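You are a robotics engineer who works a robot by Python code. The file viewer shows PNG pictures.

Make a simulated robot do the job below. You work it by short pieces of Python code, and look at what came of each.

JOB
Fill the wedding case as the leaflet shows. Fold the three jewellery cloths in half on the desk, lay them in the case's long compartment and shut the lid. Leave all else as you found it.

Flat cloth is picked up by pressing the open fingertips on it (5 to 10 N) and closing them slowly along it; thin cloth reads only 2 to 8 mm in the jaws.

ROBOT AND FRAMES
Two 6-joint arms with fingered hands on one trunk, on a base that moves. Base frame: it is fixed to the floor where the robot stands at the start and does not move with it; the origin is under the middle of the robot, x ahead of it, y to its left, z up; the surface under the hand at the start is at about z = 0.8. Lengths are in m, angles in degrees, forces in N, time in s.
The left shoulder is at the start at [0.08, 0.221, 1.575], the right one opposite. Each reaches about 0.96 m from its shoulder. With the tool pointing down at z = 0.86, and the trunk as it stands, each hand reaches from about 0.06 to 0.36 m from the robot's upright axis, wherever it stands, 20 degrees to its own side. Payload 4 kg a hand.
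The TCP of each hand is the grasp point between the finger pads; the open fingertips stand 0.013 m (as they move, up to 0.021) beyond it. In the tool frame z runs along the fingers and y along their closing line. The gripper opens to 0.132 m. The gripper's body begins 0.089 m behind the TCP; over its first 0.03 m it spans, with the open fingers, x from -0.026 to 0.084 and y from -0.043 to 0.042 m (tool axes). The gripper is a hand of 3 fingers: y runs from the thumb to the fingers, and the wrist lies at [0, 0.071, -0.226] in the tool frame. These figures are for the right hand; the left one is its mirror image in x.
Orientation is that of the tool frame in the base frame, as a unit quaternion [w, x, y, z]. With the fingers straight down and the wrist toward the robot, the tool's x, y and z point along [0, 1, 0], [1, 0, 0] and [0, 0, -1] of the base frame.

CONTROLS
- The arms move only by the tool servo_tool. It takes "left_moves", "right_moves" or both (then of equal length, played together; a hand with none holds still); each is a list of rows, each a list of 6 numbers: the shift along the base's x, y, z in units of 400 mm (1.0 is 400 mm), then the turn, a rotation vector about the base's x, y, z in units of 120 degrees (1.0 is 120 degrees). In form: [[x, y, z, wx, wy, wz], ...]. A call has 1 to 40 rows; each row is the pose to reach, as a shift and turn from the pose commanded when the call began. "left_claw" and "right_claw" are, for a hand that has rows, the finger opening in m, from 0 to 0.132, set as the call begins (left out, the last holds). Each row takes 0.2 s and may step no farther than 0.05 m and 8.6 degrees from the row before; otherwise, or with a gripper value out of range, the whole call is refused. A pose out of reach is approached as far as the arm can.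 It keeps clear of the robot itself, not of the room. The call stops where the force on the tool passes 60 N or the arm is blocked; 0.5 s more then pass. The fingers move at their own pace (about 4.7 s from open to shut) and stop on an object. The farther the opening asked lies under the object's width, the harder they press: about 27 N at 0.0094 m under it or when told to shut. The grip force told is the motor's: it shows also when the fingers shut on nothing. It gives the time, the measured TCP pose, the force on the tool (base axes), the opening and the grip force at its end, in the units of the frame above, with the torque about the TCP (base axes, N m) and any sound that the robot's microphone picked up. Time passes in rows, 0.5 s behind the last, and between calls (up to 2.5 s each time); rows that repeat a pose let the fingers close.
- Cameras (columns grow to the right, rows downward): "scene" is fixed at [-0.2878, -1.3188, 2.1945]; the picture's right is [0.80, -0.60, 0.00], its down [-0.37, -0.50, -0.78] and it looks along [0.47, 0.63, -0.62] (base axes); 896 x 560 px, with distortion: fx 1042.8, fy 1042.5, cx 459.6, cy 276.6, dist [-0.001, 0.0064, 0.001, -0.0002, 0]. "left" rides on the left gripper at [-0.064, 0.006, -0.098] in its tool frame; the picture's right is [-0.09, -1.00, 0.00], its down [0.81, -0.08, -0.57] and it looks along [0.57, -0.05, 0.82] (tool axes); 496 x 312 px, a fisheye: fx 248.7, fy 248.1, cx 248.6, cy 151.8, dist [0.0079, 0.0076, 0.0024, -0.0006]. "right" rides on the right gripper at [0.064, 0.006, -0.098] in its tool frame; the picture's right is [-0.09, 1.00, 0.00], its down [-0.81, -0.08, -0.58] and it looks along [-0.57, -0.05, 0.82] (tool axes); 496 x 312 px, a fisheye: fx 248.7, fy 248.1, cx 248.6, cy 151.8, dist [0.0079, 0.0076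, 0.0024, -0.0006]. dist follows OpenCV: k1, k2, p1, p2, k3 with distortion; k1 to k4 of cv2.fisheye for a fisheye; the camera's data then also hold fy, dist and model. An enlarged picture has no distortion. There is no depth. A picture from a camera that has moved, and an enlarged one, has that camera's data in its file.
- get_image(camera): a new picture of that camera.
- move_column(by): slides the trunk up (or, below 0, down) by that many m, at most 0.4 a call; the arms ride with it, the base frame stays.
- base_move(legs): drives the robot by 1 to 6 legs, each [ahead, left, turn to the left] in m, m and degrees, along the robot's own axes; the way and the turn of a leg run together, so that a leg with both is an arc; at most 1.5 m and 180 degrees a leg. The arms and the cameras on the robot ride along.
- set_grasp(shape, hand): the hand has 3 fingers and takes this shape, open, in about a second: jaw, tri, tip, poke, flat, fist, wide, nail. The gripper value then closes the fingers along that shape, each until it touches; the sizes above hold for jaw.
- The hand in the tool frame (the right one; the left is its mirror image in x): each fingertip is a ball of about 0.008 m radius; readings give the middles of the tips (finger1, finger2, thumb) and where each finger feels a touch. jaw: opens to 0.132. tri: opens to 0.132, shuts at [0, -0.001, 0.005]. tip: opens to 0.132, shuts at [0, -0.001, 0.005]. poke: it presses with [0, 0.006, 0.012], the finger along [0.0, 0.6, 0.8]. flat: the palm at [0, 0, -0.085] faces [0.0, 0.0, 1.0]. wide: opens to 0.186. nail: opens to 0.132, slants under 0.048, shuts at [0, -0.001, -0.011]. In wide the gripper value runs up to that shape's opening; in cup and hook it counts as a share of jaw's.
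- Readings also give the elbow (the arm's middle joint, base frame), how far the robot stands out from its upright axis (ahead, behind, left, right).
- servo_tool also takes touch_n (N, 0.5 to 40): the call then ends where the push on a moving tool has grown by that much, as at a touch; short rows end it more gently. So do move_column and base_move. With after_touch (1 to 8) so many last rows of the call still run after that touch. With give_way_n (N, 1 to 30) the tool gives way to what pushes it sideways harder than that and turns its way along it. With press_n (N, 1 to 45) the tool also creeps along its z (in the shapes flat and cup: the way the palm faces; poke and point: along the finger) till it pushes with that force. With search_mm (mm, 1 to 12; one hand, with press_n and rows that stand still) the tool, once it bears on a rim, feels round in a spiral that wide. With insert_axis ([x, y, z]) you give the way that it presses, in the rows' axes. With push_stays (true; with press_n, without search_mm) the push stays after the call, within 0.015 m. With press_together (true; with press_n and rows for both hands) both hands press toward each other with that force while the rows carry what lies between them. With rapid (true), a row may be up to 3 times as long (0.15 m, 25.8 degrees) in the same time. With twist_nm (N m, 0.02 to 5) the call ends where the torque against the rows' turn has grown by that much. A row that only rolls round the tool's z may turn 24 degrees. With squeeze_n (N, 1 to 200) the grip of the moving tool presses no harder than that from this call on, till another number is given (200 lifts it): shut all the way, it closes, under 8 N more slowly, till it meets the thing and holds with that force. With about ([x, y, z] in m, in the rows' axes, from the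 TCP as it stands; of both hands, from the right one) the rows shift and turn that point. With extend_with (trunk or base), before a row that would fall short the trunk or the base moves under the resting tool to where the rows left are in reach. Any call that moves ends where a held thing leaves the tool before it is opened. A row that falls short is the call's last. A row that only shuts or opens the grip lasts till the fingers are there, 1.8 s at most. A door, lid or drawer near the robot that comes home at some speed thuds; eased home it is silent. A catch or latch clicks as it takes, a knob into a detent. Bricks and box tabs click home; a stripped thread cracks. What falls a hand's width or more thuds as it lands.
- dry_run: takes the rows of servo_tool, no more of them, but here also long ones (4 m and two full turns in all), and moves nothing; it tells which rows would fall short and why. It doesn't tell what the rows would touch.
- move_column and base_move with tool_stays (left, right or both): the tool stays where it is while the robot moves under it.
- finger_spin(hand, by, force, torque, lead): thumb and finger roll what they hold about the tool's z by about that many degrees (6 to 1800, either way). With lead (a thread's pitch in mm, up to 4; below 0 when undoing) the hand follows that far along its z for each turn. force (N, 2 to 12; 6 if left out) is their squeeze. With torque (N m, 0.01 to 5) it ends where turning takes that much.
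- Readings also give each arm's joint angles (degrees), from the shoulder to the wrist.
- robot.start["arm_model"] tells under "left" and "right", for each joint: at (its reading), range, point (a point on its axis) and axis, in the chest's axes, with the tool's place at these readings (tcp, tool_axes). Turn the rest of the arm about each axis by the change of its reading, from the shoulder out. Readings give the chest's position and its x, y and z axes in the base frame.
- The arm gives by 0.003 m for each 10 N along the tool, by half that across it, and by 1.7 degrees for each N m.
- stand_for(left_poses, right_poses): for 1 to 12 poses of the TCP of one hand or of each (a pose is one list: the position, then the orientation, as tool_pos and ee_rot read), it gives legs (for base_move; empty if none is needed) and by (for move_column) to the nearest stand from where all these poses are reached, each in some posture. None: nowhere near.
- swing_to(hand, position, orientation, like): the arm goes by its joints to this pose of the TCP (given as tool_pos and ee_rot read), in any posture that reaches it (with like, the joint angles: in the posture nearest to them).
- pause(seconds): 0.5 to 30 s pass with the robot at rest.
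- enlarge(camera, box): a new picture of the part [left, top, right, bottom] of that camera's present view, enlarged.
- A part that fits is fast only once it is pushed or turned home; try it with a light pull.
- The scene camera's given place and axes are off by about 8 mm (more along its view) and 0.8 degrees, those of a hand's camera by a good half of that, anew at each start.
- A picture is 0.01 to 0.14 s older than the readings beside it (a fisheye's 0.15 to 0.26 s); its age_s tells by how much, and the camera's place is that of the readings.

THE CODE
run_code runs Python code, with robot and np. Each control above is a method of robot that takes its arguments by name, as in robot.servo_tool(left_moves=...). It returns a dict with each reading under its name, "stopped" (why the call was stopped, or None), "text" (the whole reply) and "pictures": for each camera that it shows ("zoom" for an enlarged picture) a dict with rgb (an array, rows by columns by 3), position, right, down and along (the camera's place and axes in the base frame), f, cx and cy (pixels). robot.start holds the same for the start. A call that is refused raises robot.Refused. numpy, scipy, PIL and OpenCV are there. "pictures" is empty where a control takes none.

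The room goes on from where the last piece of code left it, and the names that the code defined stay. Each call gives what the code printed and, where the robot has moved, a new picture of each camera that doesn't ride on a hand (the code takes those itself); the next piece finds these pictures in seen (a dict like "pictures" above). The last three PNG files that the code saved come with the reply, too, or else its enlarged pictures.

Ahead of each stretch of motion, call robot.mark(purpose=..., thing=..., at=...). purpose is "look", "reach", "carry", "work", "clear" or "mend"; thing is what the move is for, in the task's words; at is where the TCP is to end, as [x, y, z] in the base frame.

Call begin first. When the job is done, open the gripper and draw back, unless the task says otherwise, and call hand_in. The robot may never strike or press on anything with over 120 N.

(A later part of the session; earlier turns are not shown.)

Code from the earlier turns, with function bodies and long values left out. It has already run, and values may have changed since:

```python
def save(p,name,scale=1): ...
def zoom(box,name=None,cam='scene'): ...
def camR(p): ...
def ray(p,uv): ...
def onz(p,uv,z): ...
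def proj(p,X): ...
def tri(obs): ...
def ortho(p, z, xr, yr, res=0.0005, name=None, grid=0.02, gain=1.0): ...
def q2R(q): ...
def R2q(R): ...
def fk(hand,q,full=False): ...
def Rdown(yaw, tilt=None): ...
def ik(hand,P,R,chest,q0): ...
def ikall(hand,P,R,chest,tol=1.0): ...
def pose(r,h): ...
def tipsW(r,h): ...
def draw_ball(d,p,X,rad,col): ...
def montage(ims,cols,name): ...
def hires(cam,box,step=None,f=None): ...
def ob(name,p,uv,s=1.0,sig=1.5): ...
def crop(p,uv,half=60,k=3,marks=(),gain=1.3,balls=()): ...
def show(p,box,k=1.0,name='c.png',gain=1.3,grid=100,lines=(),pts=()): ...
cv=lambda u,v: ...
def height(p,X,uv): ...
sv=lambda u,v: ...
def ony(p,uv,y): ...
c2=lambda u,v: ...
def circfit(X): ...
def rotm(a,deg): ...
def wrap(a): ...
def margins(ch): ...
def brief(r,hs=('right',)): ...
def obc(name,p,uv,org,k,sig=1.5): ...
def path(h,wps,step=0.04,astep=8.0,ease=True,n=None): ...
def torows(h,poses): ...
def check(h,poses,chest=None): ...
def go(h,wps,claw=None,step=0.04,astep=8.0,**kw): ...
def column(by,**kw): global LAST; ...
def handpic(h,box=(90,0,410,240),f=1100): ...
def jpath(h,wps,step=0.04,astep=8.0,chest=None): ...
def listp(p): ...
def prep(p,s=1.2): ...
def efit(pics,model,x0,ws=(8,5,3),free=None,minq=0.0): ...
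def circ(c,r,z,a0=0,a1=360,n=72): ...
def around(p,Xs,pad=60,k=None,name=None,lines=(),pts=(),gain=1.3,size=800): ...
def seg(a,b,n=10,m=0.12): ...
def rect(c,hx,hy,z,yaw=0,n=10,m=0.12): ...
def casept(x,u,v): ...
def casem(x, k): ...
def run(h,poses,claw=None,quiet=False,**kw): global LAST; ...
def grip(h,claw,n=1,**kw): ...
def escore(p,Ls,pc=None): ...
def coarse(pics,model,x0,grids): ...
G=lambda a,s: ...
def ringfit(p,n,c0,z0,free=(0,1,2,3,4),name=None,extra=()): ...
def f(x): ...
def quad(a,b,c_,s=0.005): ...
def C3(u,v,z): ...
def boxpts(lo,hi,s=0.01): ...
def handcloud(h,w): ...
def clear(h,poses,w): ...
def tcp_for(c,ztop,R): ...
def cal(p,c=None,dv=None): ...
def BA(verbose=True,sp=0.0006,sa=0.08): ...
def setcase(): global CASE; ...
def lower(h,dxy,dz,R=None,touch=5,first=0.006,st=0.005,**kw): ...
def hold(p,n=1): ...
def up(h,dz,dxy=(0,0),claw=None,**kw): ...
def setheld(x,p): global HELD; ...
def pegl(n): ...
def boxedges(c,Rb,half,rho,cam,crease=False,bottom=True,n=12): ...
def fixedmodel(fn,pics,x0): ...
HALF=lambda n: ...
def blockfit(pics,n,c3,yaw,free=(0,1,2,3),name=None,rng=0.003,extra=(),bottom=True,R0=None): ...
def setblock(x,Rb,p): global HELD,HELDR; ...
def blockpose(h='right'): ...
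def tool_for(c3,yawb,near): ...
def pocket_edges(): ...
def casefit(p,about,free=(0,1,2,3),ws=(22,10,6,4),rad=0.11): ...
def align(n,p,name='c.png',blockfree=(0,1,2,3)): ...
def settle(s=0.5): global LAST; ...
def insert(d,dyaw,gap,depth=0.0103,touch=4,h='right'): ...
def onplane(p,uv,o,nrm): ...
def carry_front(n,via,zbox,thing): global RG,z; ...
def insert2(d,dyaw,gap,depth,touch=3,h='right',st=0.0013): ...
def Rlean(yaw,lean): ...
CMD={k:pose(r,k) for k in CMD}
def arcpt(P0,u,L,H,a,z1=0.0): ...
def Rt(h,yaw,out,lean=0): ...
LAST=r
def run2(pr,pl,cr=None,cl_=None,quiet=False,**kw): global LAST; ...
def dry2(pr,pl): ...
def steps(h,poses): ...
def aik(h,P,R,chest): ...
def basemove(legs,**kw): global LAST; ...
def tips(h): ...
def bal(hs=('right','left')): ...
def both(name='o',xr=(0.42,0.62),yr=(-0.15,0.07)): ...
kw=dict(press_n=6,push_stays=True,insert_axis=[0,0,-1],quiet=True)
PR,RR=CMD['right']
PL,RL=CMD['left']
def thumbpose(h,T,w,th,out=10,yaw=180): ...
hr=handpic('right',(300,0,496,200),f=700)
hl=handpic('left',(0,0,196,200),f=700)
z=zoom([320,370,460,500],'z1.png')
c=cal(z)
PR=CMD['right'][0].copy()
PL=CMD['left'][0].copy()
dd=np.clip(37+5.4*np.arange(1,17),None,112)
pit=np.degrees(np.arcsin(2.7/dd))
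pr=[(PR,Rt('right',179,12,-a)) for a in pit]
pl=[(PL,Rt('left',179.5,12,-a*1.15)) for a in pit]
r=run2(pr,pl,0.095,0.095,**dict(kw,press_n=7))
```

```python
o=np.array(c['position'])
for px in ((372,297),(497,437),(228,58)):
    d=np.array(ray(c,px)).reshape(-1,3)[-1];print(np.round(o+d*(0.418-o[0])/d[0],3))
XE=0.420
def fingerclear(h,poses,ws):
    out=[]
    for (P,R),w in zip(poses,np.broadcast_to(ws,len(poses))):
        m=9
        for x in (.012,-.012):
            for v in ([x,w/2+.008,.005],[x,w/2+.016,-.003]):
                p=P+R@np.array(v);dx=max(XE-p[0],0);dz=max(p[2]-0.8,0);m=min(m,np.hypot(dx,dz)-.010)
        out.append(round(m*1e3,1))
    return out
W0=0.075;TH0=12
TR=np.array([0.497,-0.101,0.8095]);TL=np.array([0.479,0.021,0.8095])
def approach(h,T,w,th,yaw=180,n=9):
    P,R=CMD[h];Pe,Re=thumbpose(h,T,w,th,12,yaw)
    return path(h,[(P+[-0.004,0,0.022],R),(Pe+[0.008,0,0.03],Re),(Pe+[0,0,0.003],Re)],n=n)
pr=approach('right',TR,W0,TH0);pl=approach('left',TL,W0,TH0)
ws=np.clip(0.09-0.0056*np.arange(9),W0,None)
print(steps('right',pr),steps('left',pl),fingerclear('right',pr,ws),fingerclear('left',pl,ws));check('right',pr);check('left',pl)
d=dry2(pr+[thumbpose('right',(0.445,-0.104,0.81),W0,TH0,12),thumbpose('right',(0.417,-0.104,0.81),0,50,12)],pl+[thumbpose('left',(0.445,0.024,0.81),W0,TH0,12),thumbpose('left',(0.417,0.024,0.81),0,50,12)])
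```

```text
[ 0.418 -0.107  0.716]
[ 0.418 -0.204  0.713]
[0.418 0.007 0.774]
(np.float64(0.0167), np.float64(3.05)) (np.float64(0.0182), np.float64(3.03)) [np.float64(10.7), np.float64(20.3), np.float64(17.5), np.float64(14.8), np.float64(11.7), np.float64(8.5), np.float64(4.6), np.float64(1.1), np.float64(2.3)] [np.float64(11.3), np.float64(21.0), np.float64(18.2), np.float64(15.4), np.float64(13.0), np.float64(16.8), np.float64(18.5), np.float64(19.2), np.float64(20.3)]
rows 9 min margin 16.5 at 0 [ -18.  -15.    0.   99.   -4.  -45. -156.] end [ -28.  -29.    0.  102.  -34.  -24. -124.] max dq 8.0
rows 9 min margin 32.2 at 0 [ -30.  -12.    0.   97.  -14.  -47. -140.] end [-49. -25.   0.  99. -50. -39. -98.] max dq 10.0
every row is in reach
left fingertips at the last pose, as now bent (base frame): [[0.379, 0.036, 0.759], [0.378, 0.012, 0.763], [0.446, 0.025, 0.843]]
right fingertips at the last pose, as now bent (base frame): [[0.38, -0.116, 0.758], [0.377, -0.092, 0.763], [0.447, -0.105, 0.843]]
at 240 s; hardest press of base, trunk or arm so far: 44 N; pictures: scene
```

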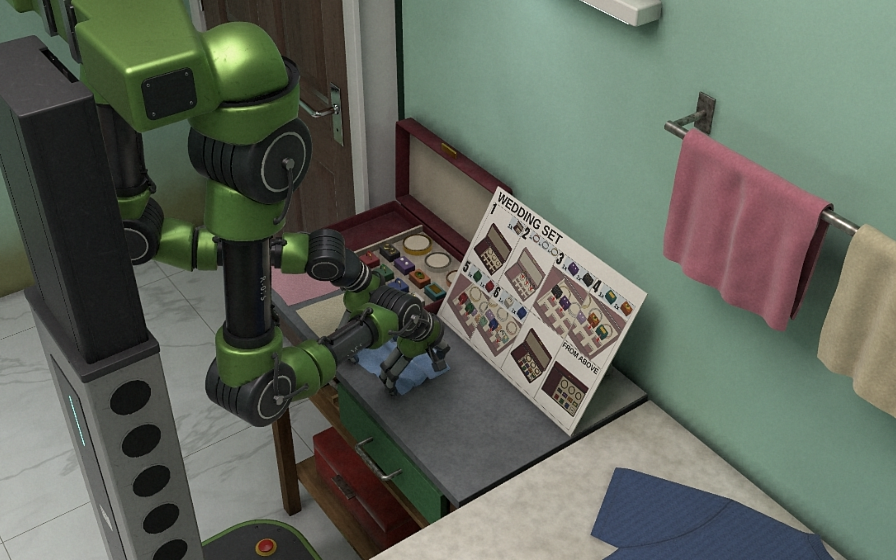

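```python
W0=0.095
pr=approach('right',TR,W0,TH0);pl=approach('left',TL,W0,TH0)
print(fingerclear('right',pr,0.095))
robot.mark(purpose='mend',thing='blue jewellery cloth',at=[0.418,-0.104,0.803])
r=run2(pr,pl,quiet=True)
BIAS={h:(np.array(LAST[h+'_contact_force']),np.array(LAST[h+'_torque'])) for h in CMD}
kw=dict(press_n=4,push_stays=True,insert_axis=[0,0,-1],quiet=True)
r=run2([thumbpose('right',TR,W0,TH0,12)]*4,[thumbpose('left',TL,W0,TH0,12)]*4,**kw)
bal();print(tips('right')[2],tips('left')[2])
def stroke(h,T0,T1,w0,w1,th0,th1,n,hold=2,out=12,yaw=180,p=1.0):
    ss=list(np.arange(1,n+1)/n)+[1]*hold
    return [thumbpose(h,np.array(T0)+(np.array(T1)-T0)*s,w0+(w1-w0)*s,th0+(th1-th0)*s**p,out,yaw) for s in ss]
def thumbnom(h,w):
    P,R=CMD[h];return P+R@np.array([0,-(w/2+.009),.004])
T0r=thumbnom('right',W0);T0l=thumbnom('left',W0);print(T0r,T0l)
pr=stroke('right',T0r,[0.446,-0.104,T0r[2]],W0,0.045,TH0,20,9);pl=stroke('left',T0l,[0.446,0.024,T0l[2]],W0,0.045,TH0,20,9)
r=run2(pr,pl,0.045,0.045,squeeze_n=20,**kw)
print(r['stopped']);bal();print(tips('right')[2],tips('left')[2])
both(xr=(0.38,0.62))
```

```text
[np.float64(10.8), np.float64(20.4), np.float64(17.2), np.float64(13.5), np.float64(10.5), np.float64(15.5), np.float64(18.5), np.float64(20.8), np.float64(21.8)]
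right F [-2.6  0.7  5.1] cop rel TCP mm [58. -8.] tips rel [[-52.6, -11.6, -18.4], [-53.7, 12.9, -15.2], [55.5, 1.6, 7.8]] open 0.0952
left F [-1.5  0.1  2.9] cop rel TCP mm [58. -3.] tips rel [[-51.8, 10.0, -19.5], [-52.5, -13.0, -15.3], [55.4, -0.3, 8.3]] open 0.0948
['left_touch: [-, -, [-0.0022, -0.0548, 0.0115]]', 'right_touch: [-, -, [0.0023, -0.0544, 0.0123]]']
[ 0.49583208 -0.10037775  0.8077796 ] [0.4776909  0.02150668 0.80825563]
[ 0.49634219 -0.101067    0.80826408] [0.47831008 0.02106134 0.80870093]
None
right F [-5.1  1.   8.7] cop rel TCP mm [35. -9.] tips rel [[-23.2, -10.3, -15.0], [-25.6, 12.4, -9.7], [27.3, 0.6, 9.7]] open 0.0421
left F [-0.5 -0.8  0.7] cop rel TCP mm [   1. -141.] tips rel [[-25.9, 10.9, -14.5], [-27.5, -12.2, -9.6], [33.5, -1.0, 8.7]] open 0.0455
['left_touch: [-, -, [-0.0046, -0.0371, 0.0158]]', 'right_touch: [-, -, [0.0049, -0.0298, 0.0129]]']
[ 0.44153899 -0.10397633  0.80972943] [0.44783057 0.0234735  0.8087114 ]
at 247 s; hardest press of base, trunk or arm so far: 44 N; pictures: scene, o1.png, o2.png
```

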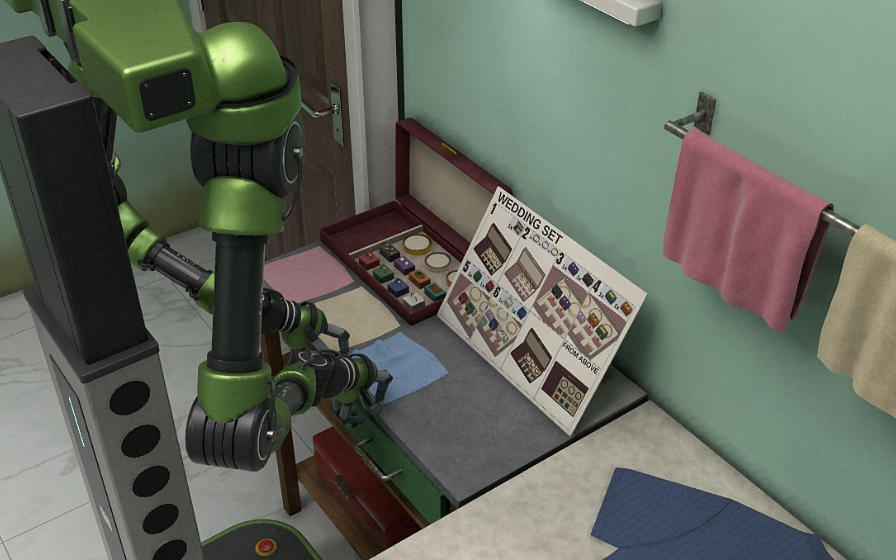

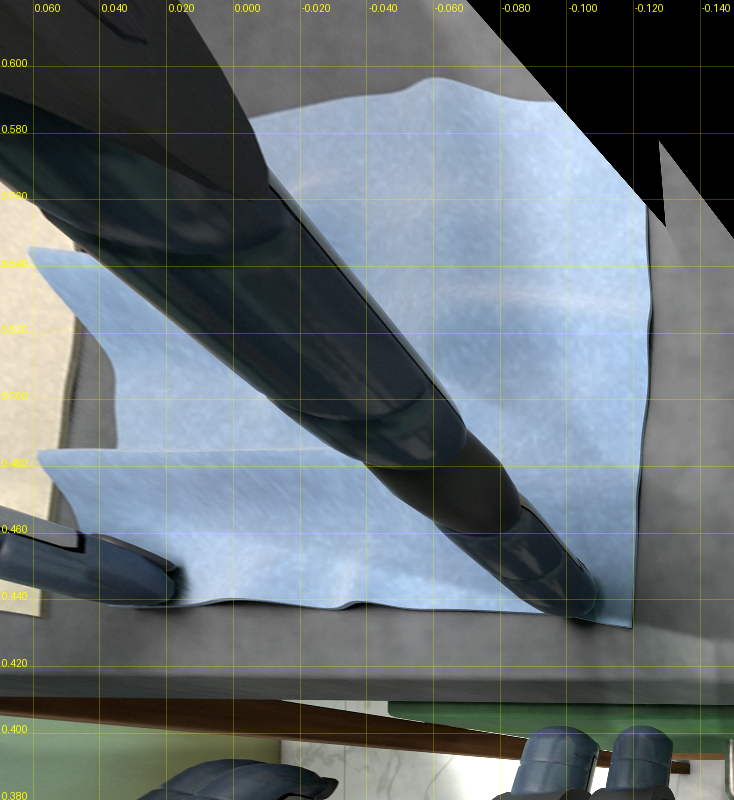

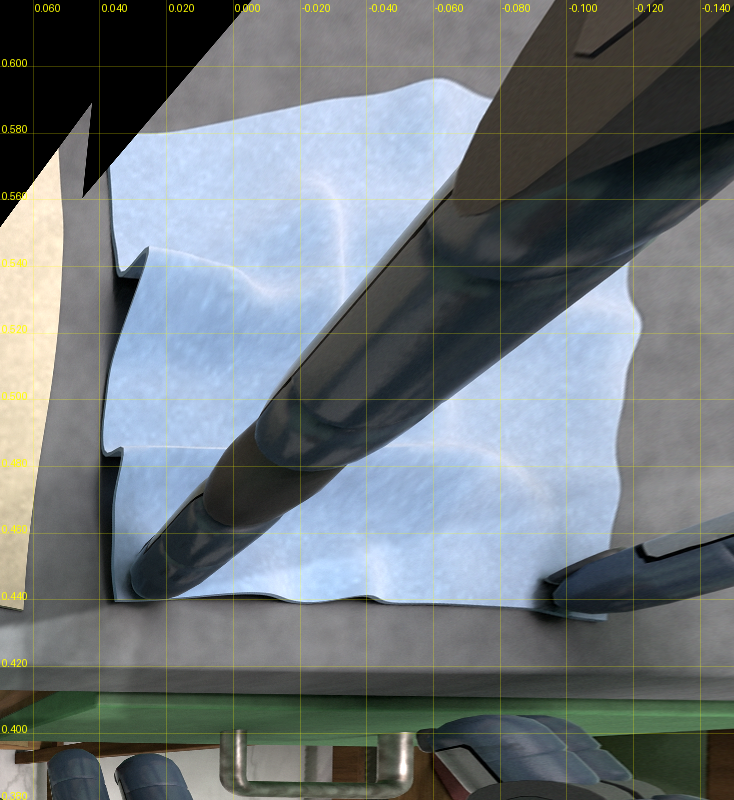

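```python
W1=0.052
robot.mark(purpose='reach',thing='blue jewellery cloth',at=[0.436,-0.105,0.801])
def hop(h,T,w0,w1,th):
    T0=thumbnom(h,w0);T=np.array(T)
    return [thumbpose(h,T0+[0,0,0.007],w0,th,12),thumbpose(h,(T0+T)/2+[0,0,0.010],(w0+w1)/2,th,12),thumbpose(h,T+[0,0,0.007],w1,th,12),thumbpose(h,T+[0,0,0.001],w1,th,12)]
TR=np.array([0.463,-0.106,0.8088]);TL=np.array([0.468,0.023,0.8088])
pr=hop('right',TR,0.045,W1,20);pl=hop('left',TL,0.045,W1,20)
print(fingerclear('right',pr,W1),fingerclear('left',pl,W1))
r=run2(pr,pl,W1,W1,quiet=True)
kw=dict(press_n=4,push_stays=True,insert_axis=[0,0,-1],quiet=True)
r=run2([thumbpose('right',TR,W1,20,12)]*4,[thumbpose('left',TL,W1,20,12)]*4,**kw)
bal();T0r=thumbnom('right',W1);T0l=thumbnom('left',W1);print(T0r,T0l)
robot.mark(purpose='work',thing='blue jewellery cloth',at=[0.411,-0.105,0.803])
pr=stroke('right',T0r,[0.432,-0.106,T0r[2]],W1,0.018,20,42,6);pl=stroke('left',T0l,[0.432,0.023,T0l[2]],W1,0.018,20,42,6)
print(fingerclear('right',pr,np.clip(W1-0.0057*np.arange(1,9),0.018,None)),fingerclear('left',pl,np.clip(W1-0.0057*np.arange(1,9),0.018,None)),steps('right',pr))
r=run2(pr,pl,0.018,0.018,**kw)
print(r['stopped']);bal();print(tips('right'),tips('left'))
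hr=handpic('right',(130,60,370,270),f=800);hl=handpic('left',(130,60,370,270),f=800)
save(hr,'r1.png',1);save(hl,'l1.png',1)
z=zoom([300,310,455,430],'z1.png')
```

```text
[np.float64(25.2), np.float64(17.9), np.float64(10.7), np.float64(10.7)] [np.float64(25.1), np.float64(15.4), np.float64(5.7), np.float64(5.7)]
right F [-0.3 -1.4  4.3] cop rel TCP mm [ 70. -14.] tips rel [[-29.3, -10.0, -19.5], [-31.2, 12.8, -13.9], [35.7, 0.6, 8.1]] open 0.0522
left F [1.4 2.1 3. ] cop rel TCP mm [ 80. -16.] tips rel [[-29.3, 11.1, -18.5], [-31.2, -13.3, -13.2], [36.7, -1.4, 9.4]] open 0.0536
['left_touch: [-, -, [-0.0043, -0.04, 0.0139]]', 'right_touch: [-, -, [0.0057, -0.0387, 0.0144]]']
[ 0.46348101 -0.10617336  0.8085838 ] [0.46838549 0.02292241 0.80867042]
[np.float64(8.4), np.float64(6.6), np.float64(5.0), np.float64(3.6), np.float64(2.4), np.float64(1.7), np.float64(1.7), np.float64(1.7)] [np.float64(4.3), np.float64(3.3), np.float64(2.5), np.float64(1.9), np.float64(1.6), np.float64(1.7), np.float64(1.7), np.float64(1.7)] (np.float64(0.0026), np.float64(3.67))
stopped in row 7 (left hand): the held thing left the tool; the commanded pose is now the measured one
right F [-0.5  0.1  0.8] cop rel TCP mm [324.  25.] tips rel [[-7.8, -11.1, -13.8], [-9.5, 12.9, -8.5], [15.1, 0.4, 8.6]] open 0.0198
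left F [ 2.6  0.  -0.1] cop rel TCP mm [ 266. -400.] tips rel [[-8.9, 10.9, -13.8], [-11.4, -12.4, -10.5], [16.0, -0.7, 9.5]] open 0.0221
['left_touch: [-, -, [-0.0002, -0.0141, 0.0101]]', 'right_touch: [[0.0129, 0.0094, 0.0103], -, -]']
[[ 0.41067665 -0.11796907  0.78615479]
 [ 0.40897101 -0.09404732  0.79152045]
 [ 0.4335856  -0.10652789  0.80859402]] [[0.41114604 0.03439521 0.78622075]
 [0.40861799 0.01105522 0.78954252]
 [0.43602828 0.02276891 0.8095234 ]]
at 251 s; hardest press of base, trunk or arm so far: 44 N; pictures: scene, r1.png, l1.png, z1.png
```

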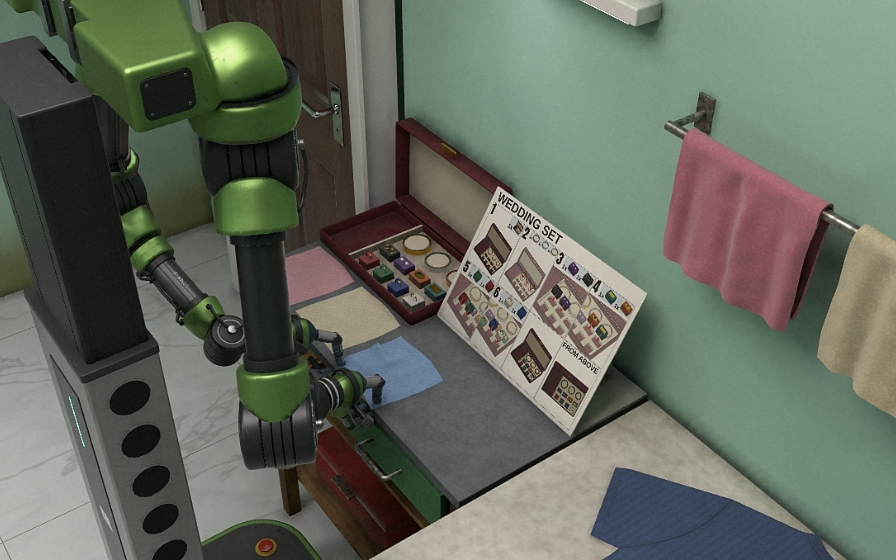

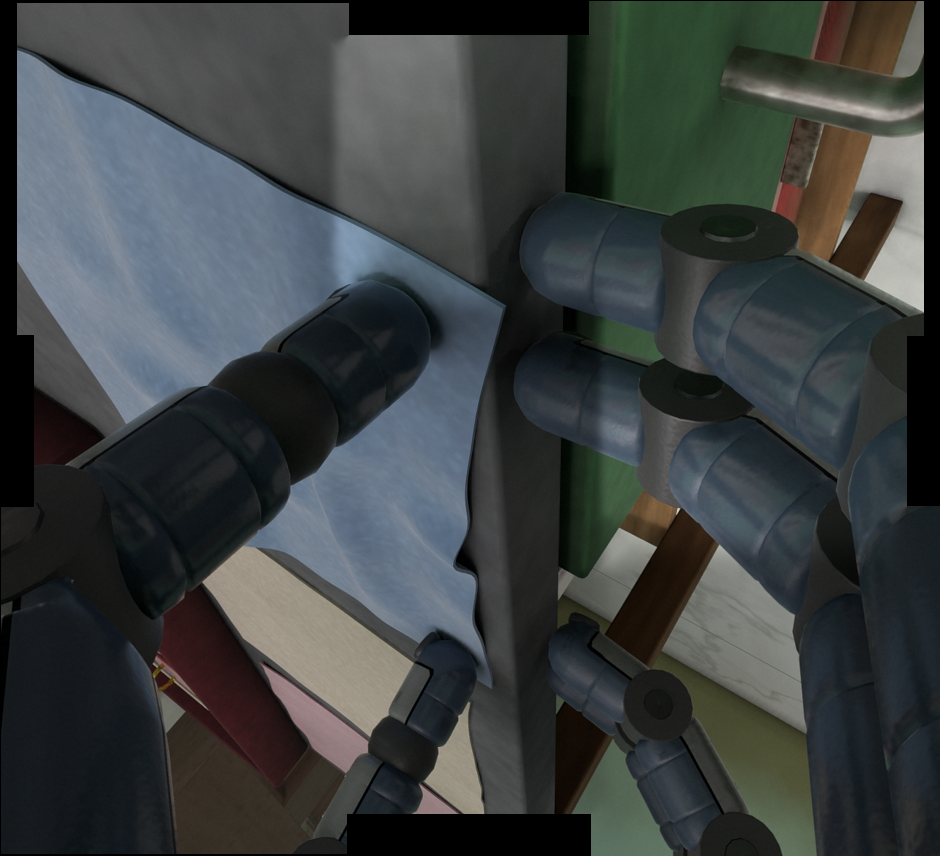

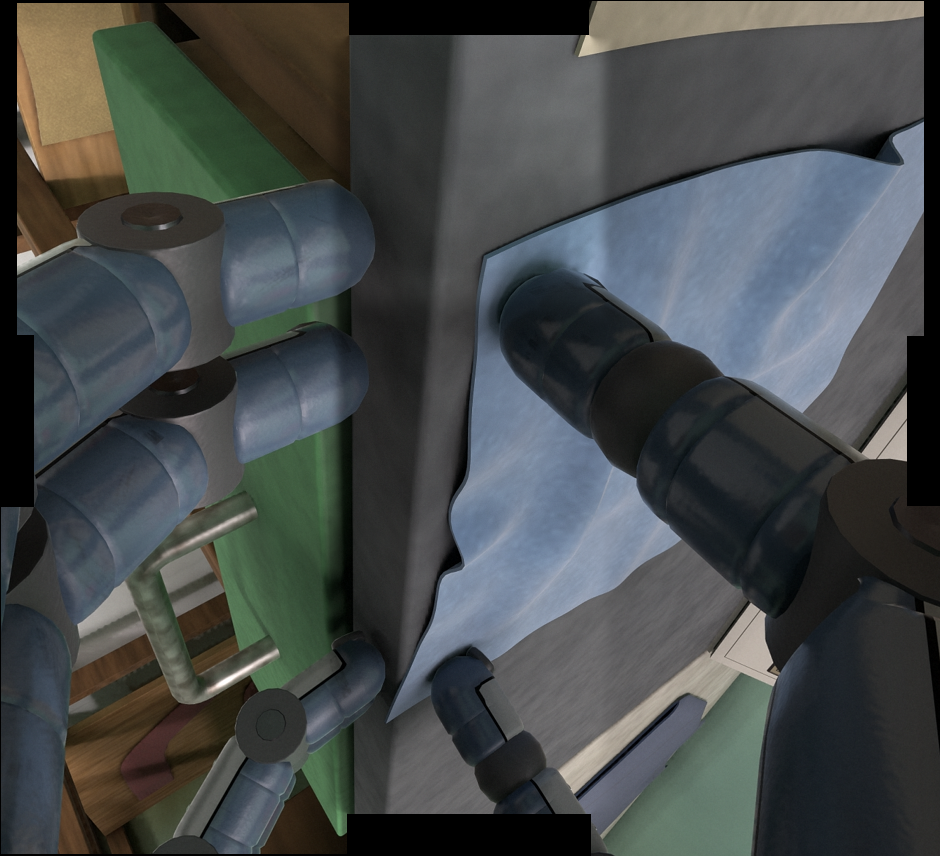

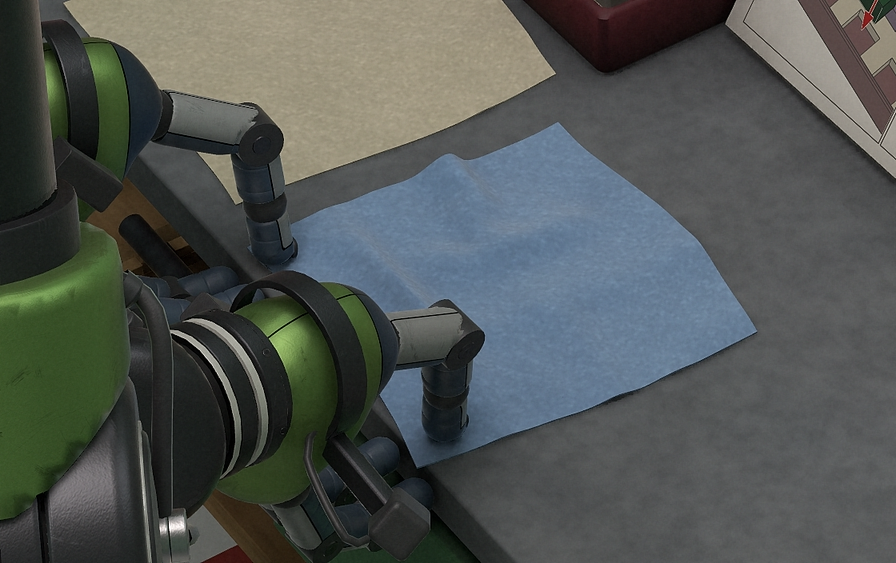

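```python
W1=0.040;TH=44
robot.mark(purpose='mend',thing='blue jewellery cloth',at=[0.428,-0.106,0.79])
def hop(h,T,w0,w1,th0,th):
    T0=thumbnom(h,w0);T=np.array(T)
    return [thumbpose(h,T0+[-0.001,0,0.006],w0,th0,12),thumbpose(h,T0*.6+T*.4+[0,0,0.009],w0*.6+w1*.4,th,12),thumbpose(h,T0*.25+T*.75+[0,0,0.008],w0*.25+w1*.75,th,12),thumbpose(h,T+[0,0,0.006],w1,th,12),thumbpose(h,T+[0,0,0.004],w1,th,12),thumbpose(h,T,w1,th,12)]
TR=np.array([0.4455,-0.106,0.8065]);TL=np.array([0.448,0.023,0.807])
pr=hop('right',TR,0.02,W1,42,TH);pl=hop('left',TL,0.02,W1,42,TH)
print(fingerclear('right',pr,np.clip(0.02+0.0056*np.arange(0,6),0,W1)),fingerclear('left',pl,np.clip(0.02+0.0056*np.arange(0,6),0,W1)))
r=run2(pr,pl,W1,W1,quiet=True);print(r['stopped'])
bal();T0r=thumbnom('right',W1);T0l=thumbnom('left',W1);print(T0r,T0l)
both(xr=(0.38,0.5))
```

```text
[np.float64(0.1), np.float64(-0.8), np.float64(0.5), np.float64(1.9), np.float64(3.1), np.float64(3.1)] [np.float64(-1.4), np.float64(-2.6), np.float64(-1.8), np.float64(-0.6), np.float64(0.6), np.float64(0.6)]
None
right F [-9.   0.4 13.4] cop rel TCP mm [-16. -14.] tips rel [[-11.3, -11.3, -23.7], [-18.9, 12.7, -27.6], [23.2, 1.0, 10.4]] open 0.0391
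left F [-0.5  0.9  2. ] cop rel TCP mm [ 122. -100.] tips rel [[-14.4, 10.5, -32.9], [-17.0, -13.4, -30.1], [24.9, -0.4, 9.0]] open 0.0407
['right_touch: [[0.0155, 0.0201, 0.0095], -, -]']
[ 0.44398791 -0.10540437  0.81018283] [0.44655704 0.02311718 0.80776241]
at 253 s; hardest press of base, trunk or arm so far: 44 N; pictures: scene, o1.png, o2.png
```

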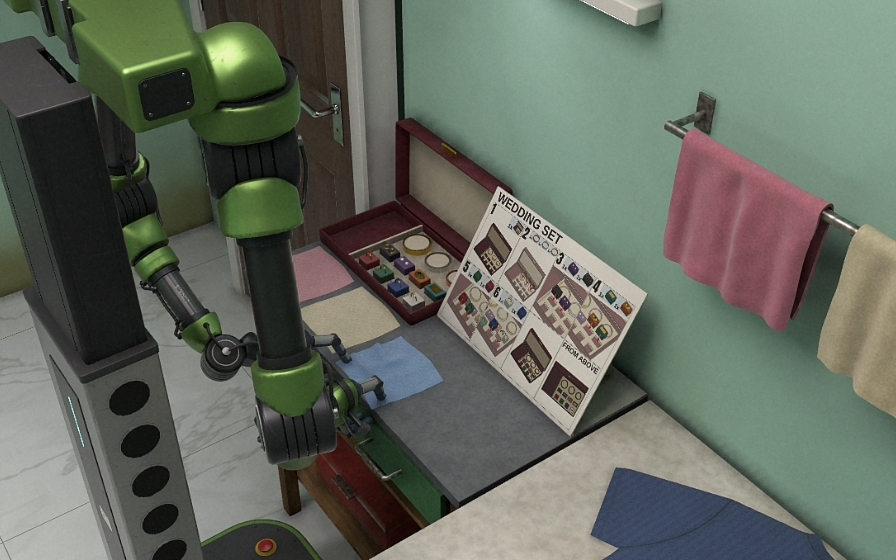

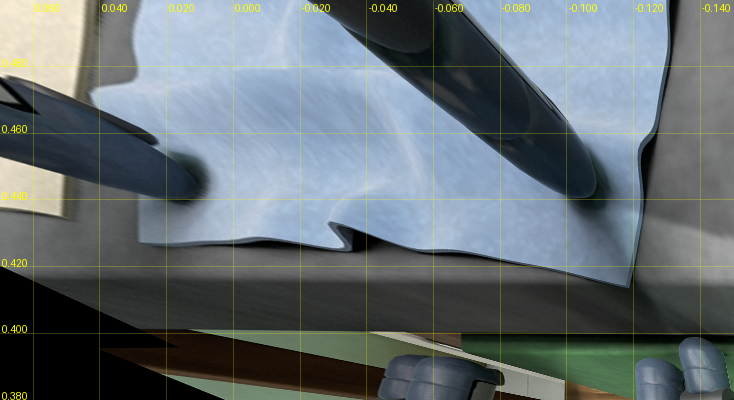

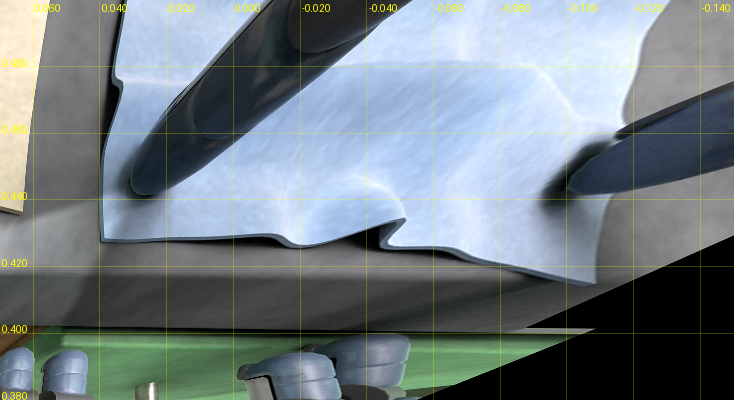

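```python
robot.mark(purpose='mend',thing='blue jewellery cloth',at=[0.418,-0.106,0.789])
TR=np.array([0.439,-0.106,0.8062])
pr=[thumbpose('right',T,W1,TH,12) for T in ((0.4435,-0.106,0.8135),(0.441,-0.106,0.815),(0.439,-0.106,0.814),(0.439,-0.106,0.810),TR,TR)]
pl=[thumbpose('left',(0.447,0.023,0.8058),W1,TH,12)]*6
r=run2(pr,pl,quiet=True);print(r['stopped']);bal()
if np.linalg.norm(LAST['right_contact_force'])<8:
    robot.mark(purpose='work',thing='blue jewellery cloth',at=[0.411,-0.105,0.803])
    def lagged(ps): return [ps[0]]+ps
    pr=stroke('right',TR,[0.425,-0.107,0.8062],W1,0.016,TH,TH,4,1);pl=stroke('left',[0.447,0.023,0.8058],[0.429,0.025,0.8058],W1,0.016,TH,TH,4,1)
    pr=[thumbpose('right',TR,W1-0.002,TH,12)]+pr;pl=[thumbpose('left',[0.446,0.023,0.8058],W1-0.002,TH,12)]+pl
    r=run2(pr,pl,0.016,0.016,quiet=True);print(r['stopped']);bal();print(tips('right'),tips('left'))
hr=handpic('right',(130,60,370,270),f=800);hl=handpic('left',(130,60,370,270),f=800)
save(hr,'r1.png',1);save(hl,'l1.png',1)
z=zoom([300,310,455,430],'z1.png')
```

```text
None
right F [-4.5 -1.6  9.9] cop rel TCP mm [43.  3.] tips rel [[-14.9, -10.5, -36.5], [-18.5, 12.7, -32.4], [25.3, 0.6, 8.0]] open 0.043
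left F [-2.   2.6  9.5] cop rel TCP mm [ 46. -18.] tips rel [[-14.4, 10.6, -32.9], [-17.0, -13.3, -30.0], [24.7, -1.3, 9.3]] open 0.0391
['left_touch: [-, -, [-0.0012, -0.0241, 0.0099]]', 'right_touch: [-, -, [0.0007, -0.026, 0.0106]]']
at 255 s; hardest press of base, trunk or arm so far: 44 N; pictures: scene, r1.png, l1.png, z1.png
```

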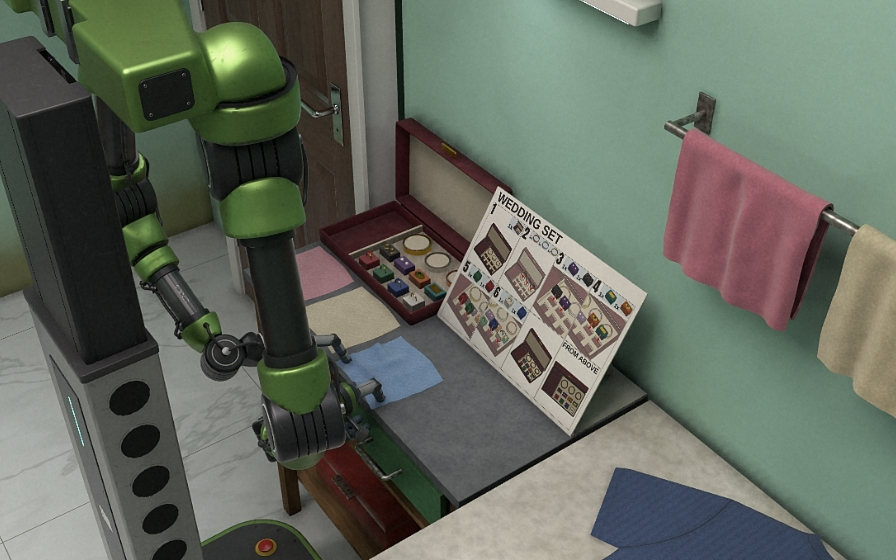

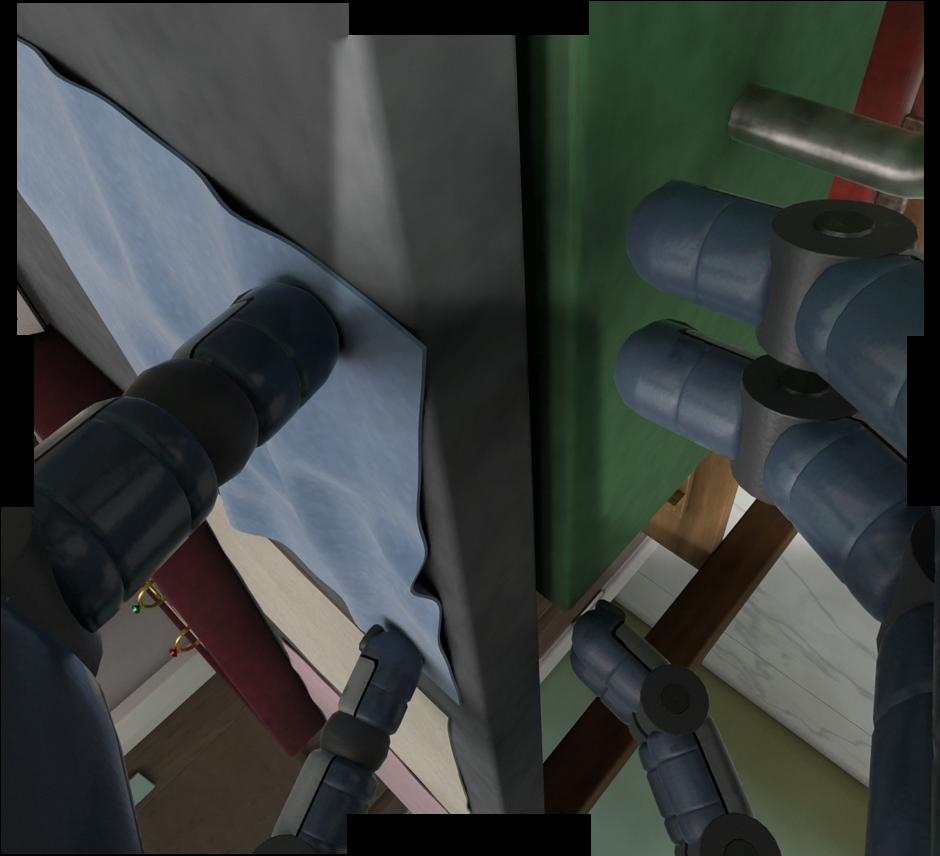

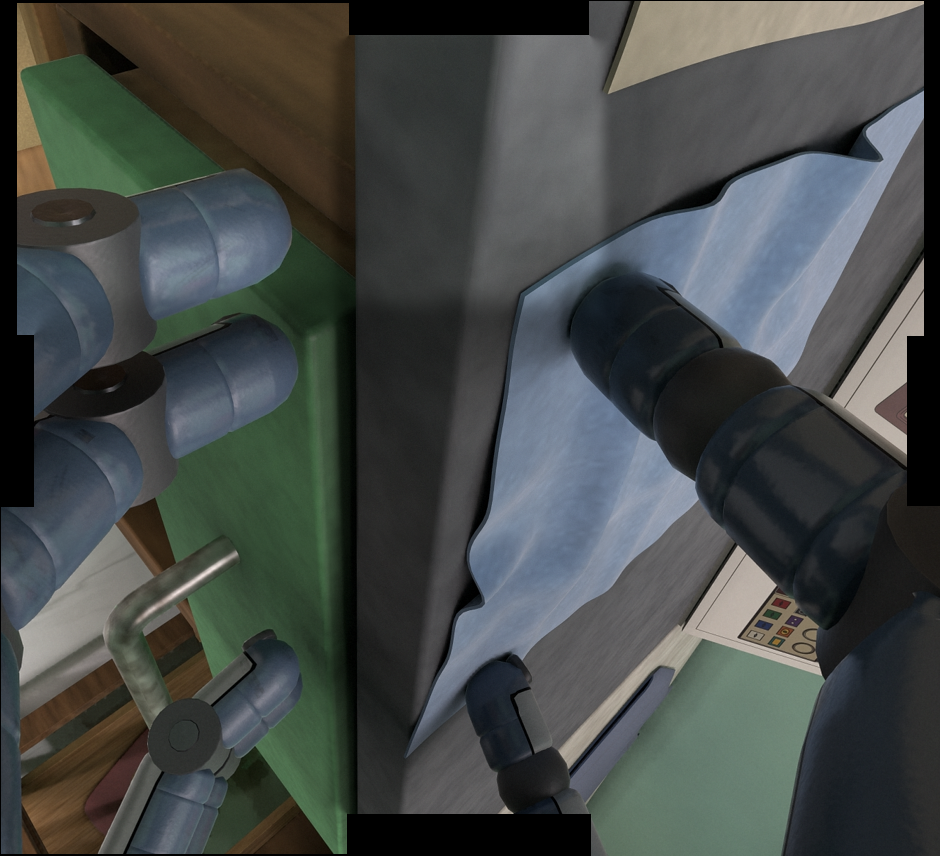

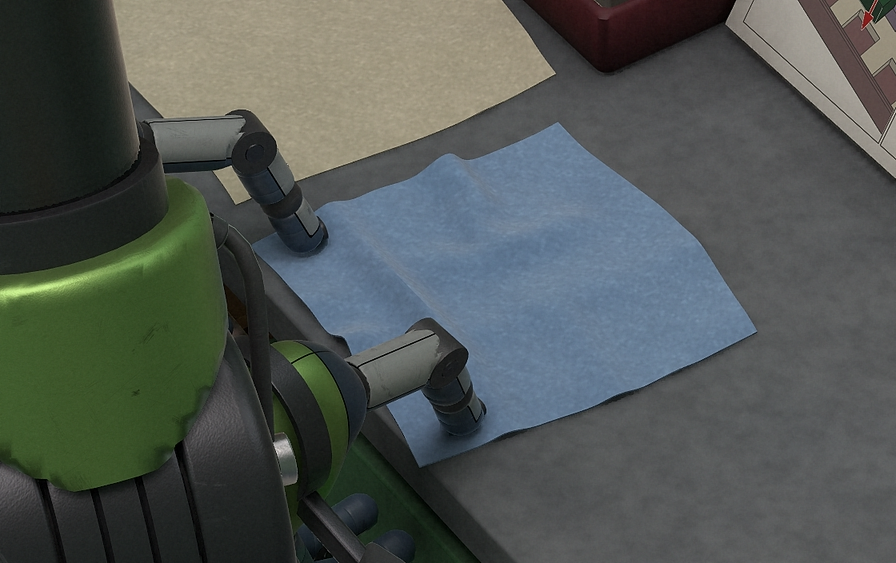

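```python
robot.mark(purpose='work',thing='blue jewellery cloth',at=[0.411,-0.105,0.803])
T0r=thumbnom('right',W1);T0l=thumbnom('left',W1);print(T0r,T0l)
pr=stroke('right',T0r+[0,0,0.001],[0.426,-0.107,T0r[2]+0.0012],W1,0.016,TH,TH,4,1);pl=stroke('left',T0l+[0,0,0.0007],[0.428,0.025,T0l[2]+0.0008],W1,0.016,TH,TH,4,1)
pr=[thumbpose('right',T0r+[-0.001,0,0.001],W1-0.002,TH,12)]+pr;pl=[thumbpose('left',T0l+[-0.001,0,0.0007],W1-0.002,TH,12)]+pl
r=run2(pr,pl,0.016,0.016,quiet=True);print(r['stopped']);bal();print(tips('right'),tips('left'))
hr=handpic('right',(130,60,370,270),f=800);hl=handpic('left',(130,60,370,270),f=800)
save(hr,'r1.png',1);save(hl,'l1.png',1)
z=zoom([300,310,455,430],'z1.png')
```

```text
[ 0.44024523 -0.10663466  0.80614694] [0.44681539 0.02311305 0.80791378]
None
right F [1.5 0.4 2.6] cop rel TCP mm [126.  16.] tips rel [[-6.1, -10.9, -20.5], [-9.7, 12.9, -16.0], [17.3, 0.4, 7.5]] open 0.0255
left F [ 3.8 -0.2  1.2] cop rel TCP mm [ 188. -167.] tips rel [[-6.4, 11.4, -18.7], [-9.3, -12.3, -14.6], [16.7, -0.4, 9.3]] open 0.0248
['right_touch: [-, -, [0.0012, -0.0145, 0.0083]]']
[[ 0.40618079 -0.11827205  0.77953053]
 [ 0.40260071 -0.09453416  0.7839651 ]
 [ 0.42959013 -0.10698632  0.80749668]] [[0.40876627 0.03659091 0.78128374]
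 [0.40592429 0.01290188 0.78543261]
 [0.43192059 0.024782   0.80925099]]
at 257 s; hardest press of base, trunk or arm so far: 44 N; pictures: scene, r1.png, l1.png, z1.png
```

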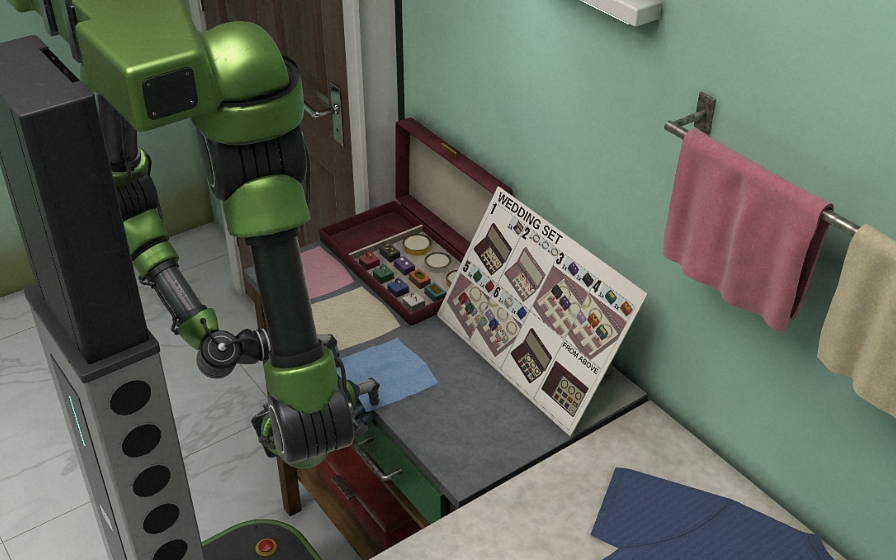

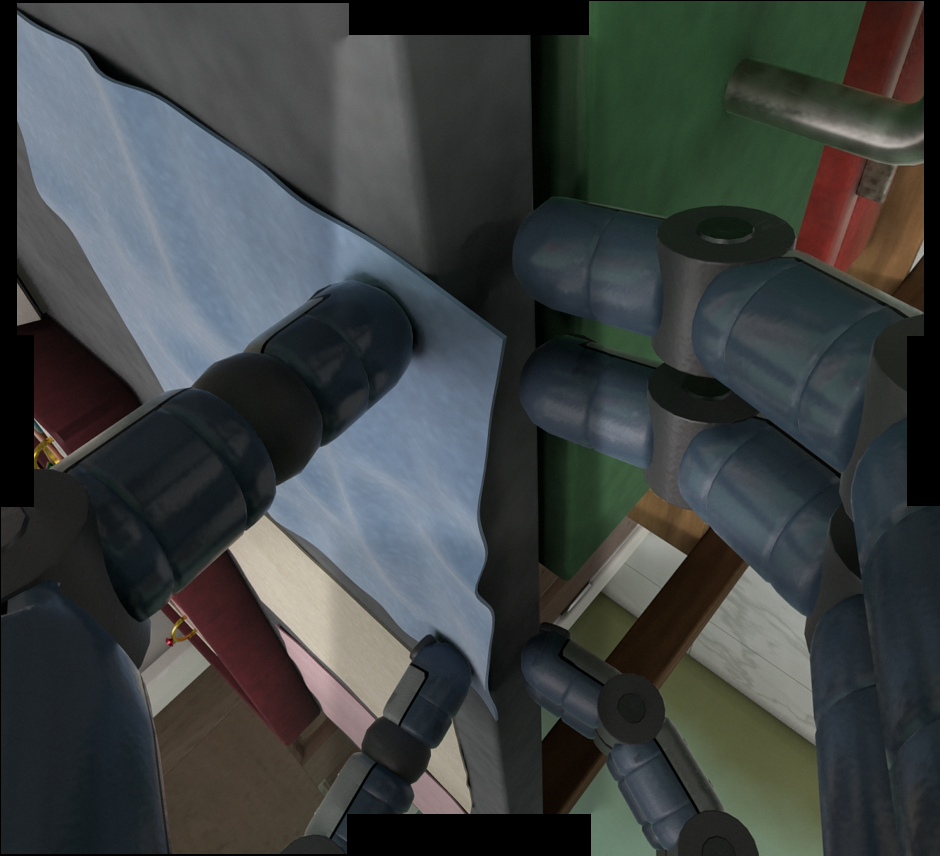

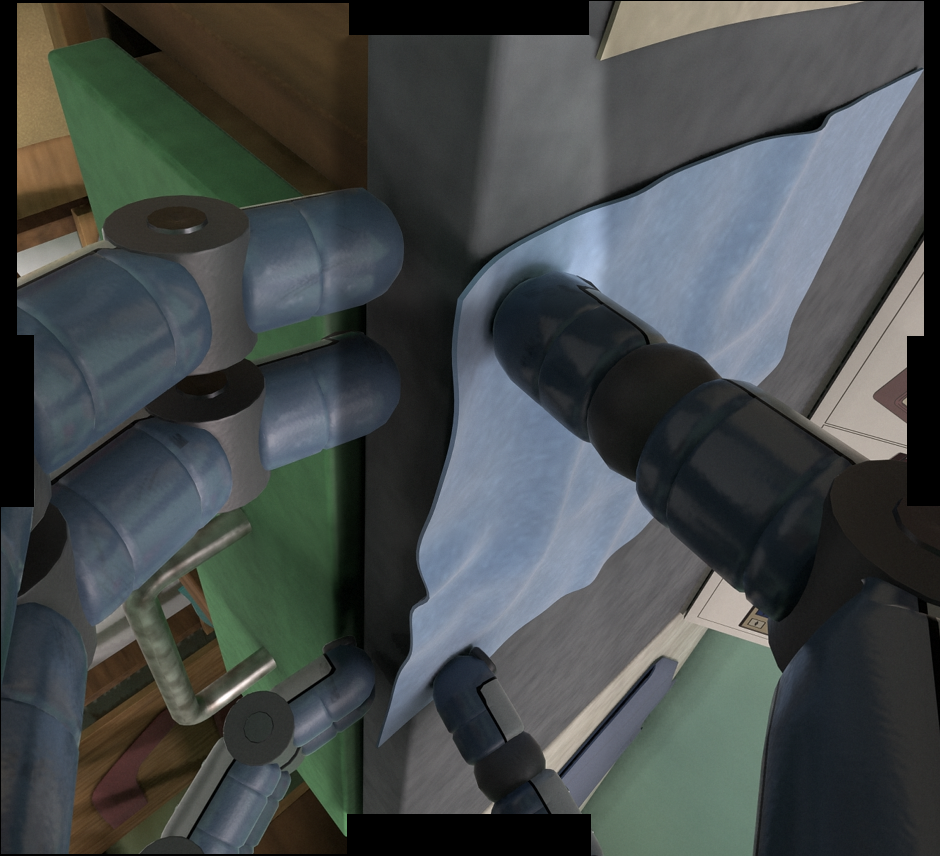

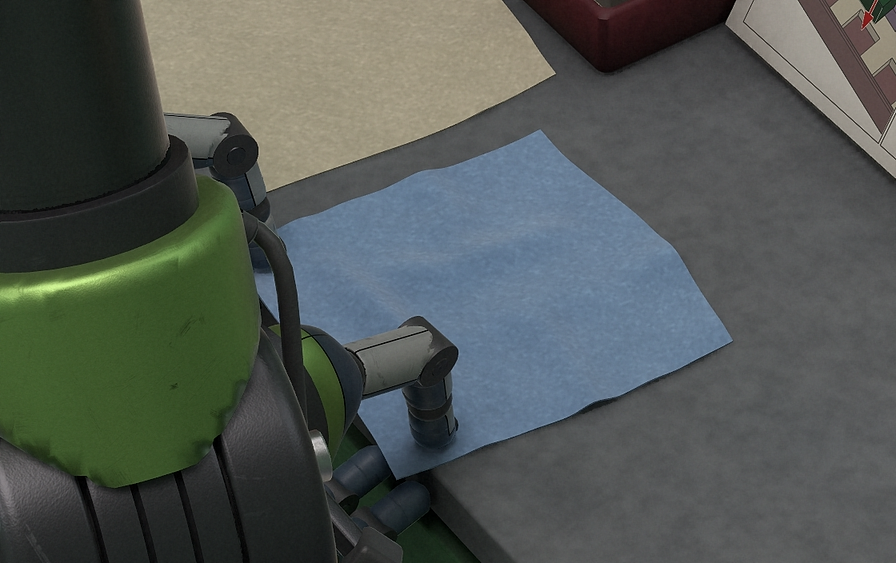

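```python
T0r=thumbnom('right',0.016);T0l=thumbnom('left',0.016);print(T0r,T0l)
def fin(h,T0,dz):
    x0=T0[0]
    keys=[(x0,0.014,40,0),(x0-0.003,0.009,37,0),(x0*.4+0.417*.6,0.004,38,0),(0.416,0,40,0.0005),(0.414,0,41,0.002),(0.413,0,41,0.003),(0.413,0,41,0.003),(0.413,0,41,0.003)]
    return [thumbpose(h,[x,T0[1],T0[2]+dz+d],w,th,12) for x,w,th,d in keys],[k[1] for k in keys]
pr,ws=fin('right',T0r,0.0);pl,ws=fin('left',T0l,-0.0006)
print(fingerclear('right',pr,ws),fingerclear('left',pl,ws))
r=run2(pr,pl,0.0,0.0,squeeze_n=8,quiet=True);print(r['stopped'],r['right_grasp_force'],r['left_grasp_force']);bal();print(tips('right'),tips('left'))
hr=handpic('right',(130,60,370,270),f=800);hl=handpic('left',(130,60,370,270),f=800)
save(hr,'r1.png',1);save(hl,'l1.png',1)
z=zoom([300,310,455,430],'z1.png')
```

```text
[ 0.42731265 -0.10644783  0.80437208] [0.43021745 0.02428877 0.80566825]
[np.float64(4.2), np.float64(4.4), np.float64(3.3), np.float64(4.8), np.float64(6.6), np.float64(7.6), np.float64(7.6), np.float64(7.6)] [np.float64(1.3), np.float64(1.5), np.float64(2.1), np.float64(4.8), np.float64(6.6), np.float64(7.6), np.float64(7.6), np.float64(7.6)]
stopped in row 3 (left hand): the held thing left the tool; the commanded pose is now the measured one 5.6 4.8
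right F [ 0.6 -0.1  2.3] cop rel TCP mm [109.  -9.] tips rel [[-5.2, -11.0, -11.6], [-8.1, 12.6, -8.6], [16.3, -0.5, 8.2]] open 0.0166
left F [2.8 0.3 0.3] cop rel TCP mm [ 358. -380.] tips rel [[-3.7, 11.1, -9.8], [-7.7, -12.3, -6.0], [14.9, -0.4, 9.0]] open 0.015
['left_touch: [-, -, [-0.0009, -0.0113, 0.0097]]']
[[ 0.40714126 -0.11787731  0.7883612 ]
 [ 0.40415256 -0.09434221  0.79139875]
 [ 0.42862565 -0.10740391  0.80822849]] [[0.41093327 0.03611706 0.79016195]
 [0.40689494 0.01274947 0.79403593]
 [0.42946307 0.02459449 0.80901977]]
at 271 s; hardest press of base, trunk or arm so far: 44 N; pictures: scene, r1.png, l1.png, z1.png
```

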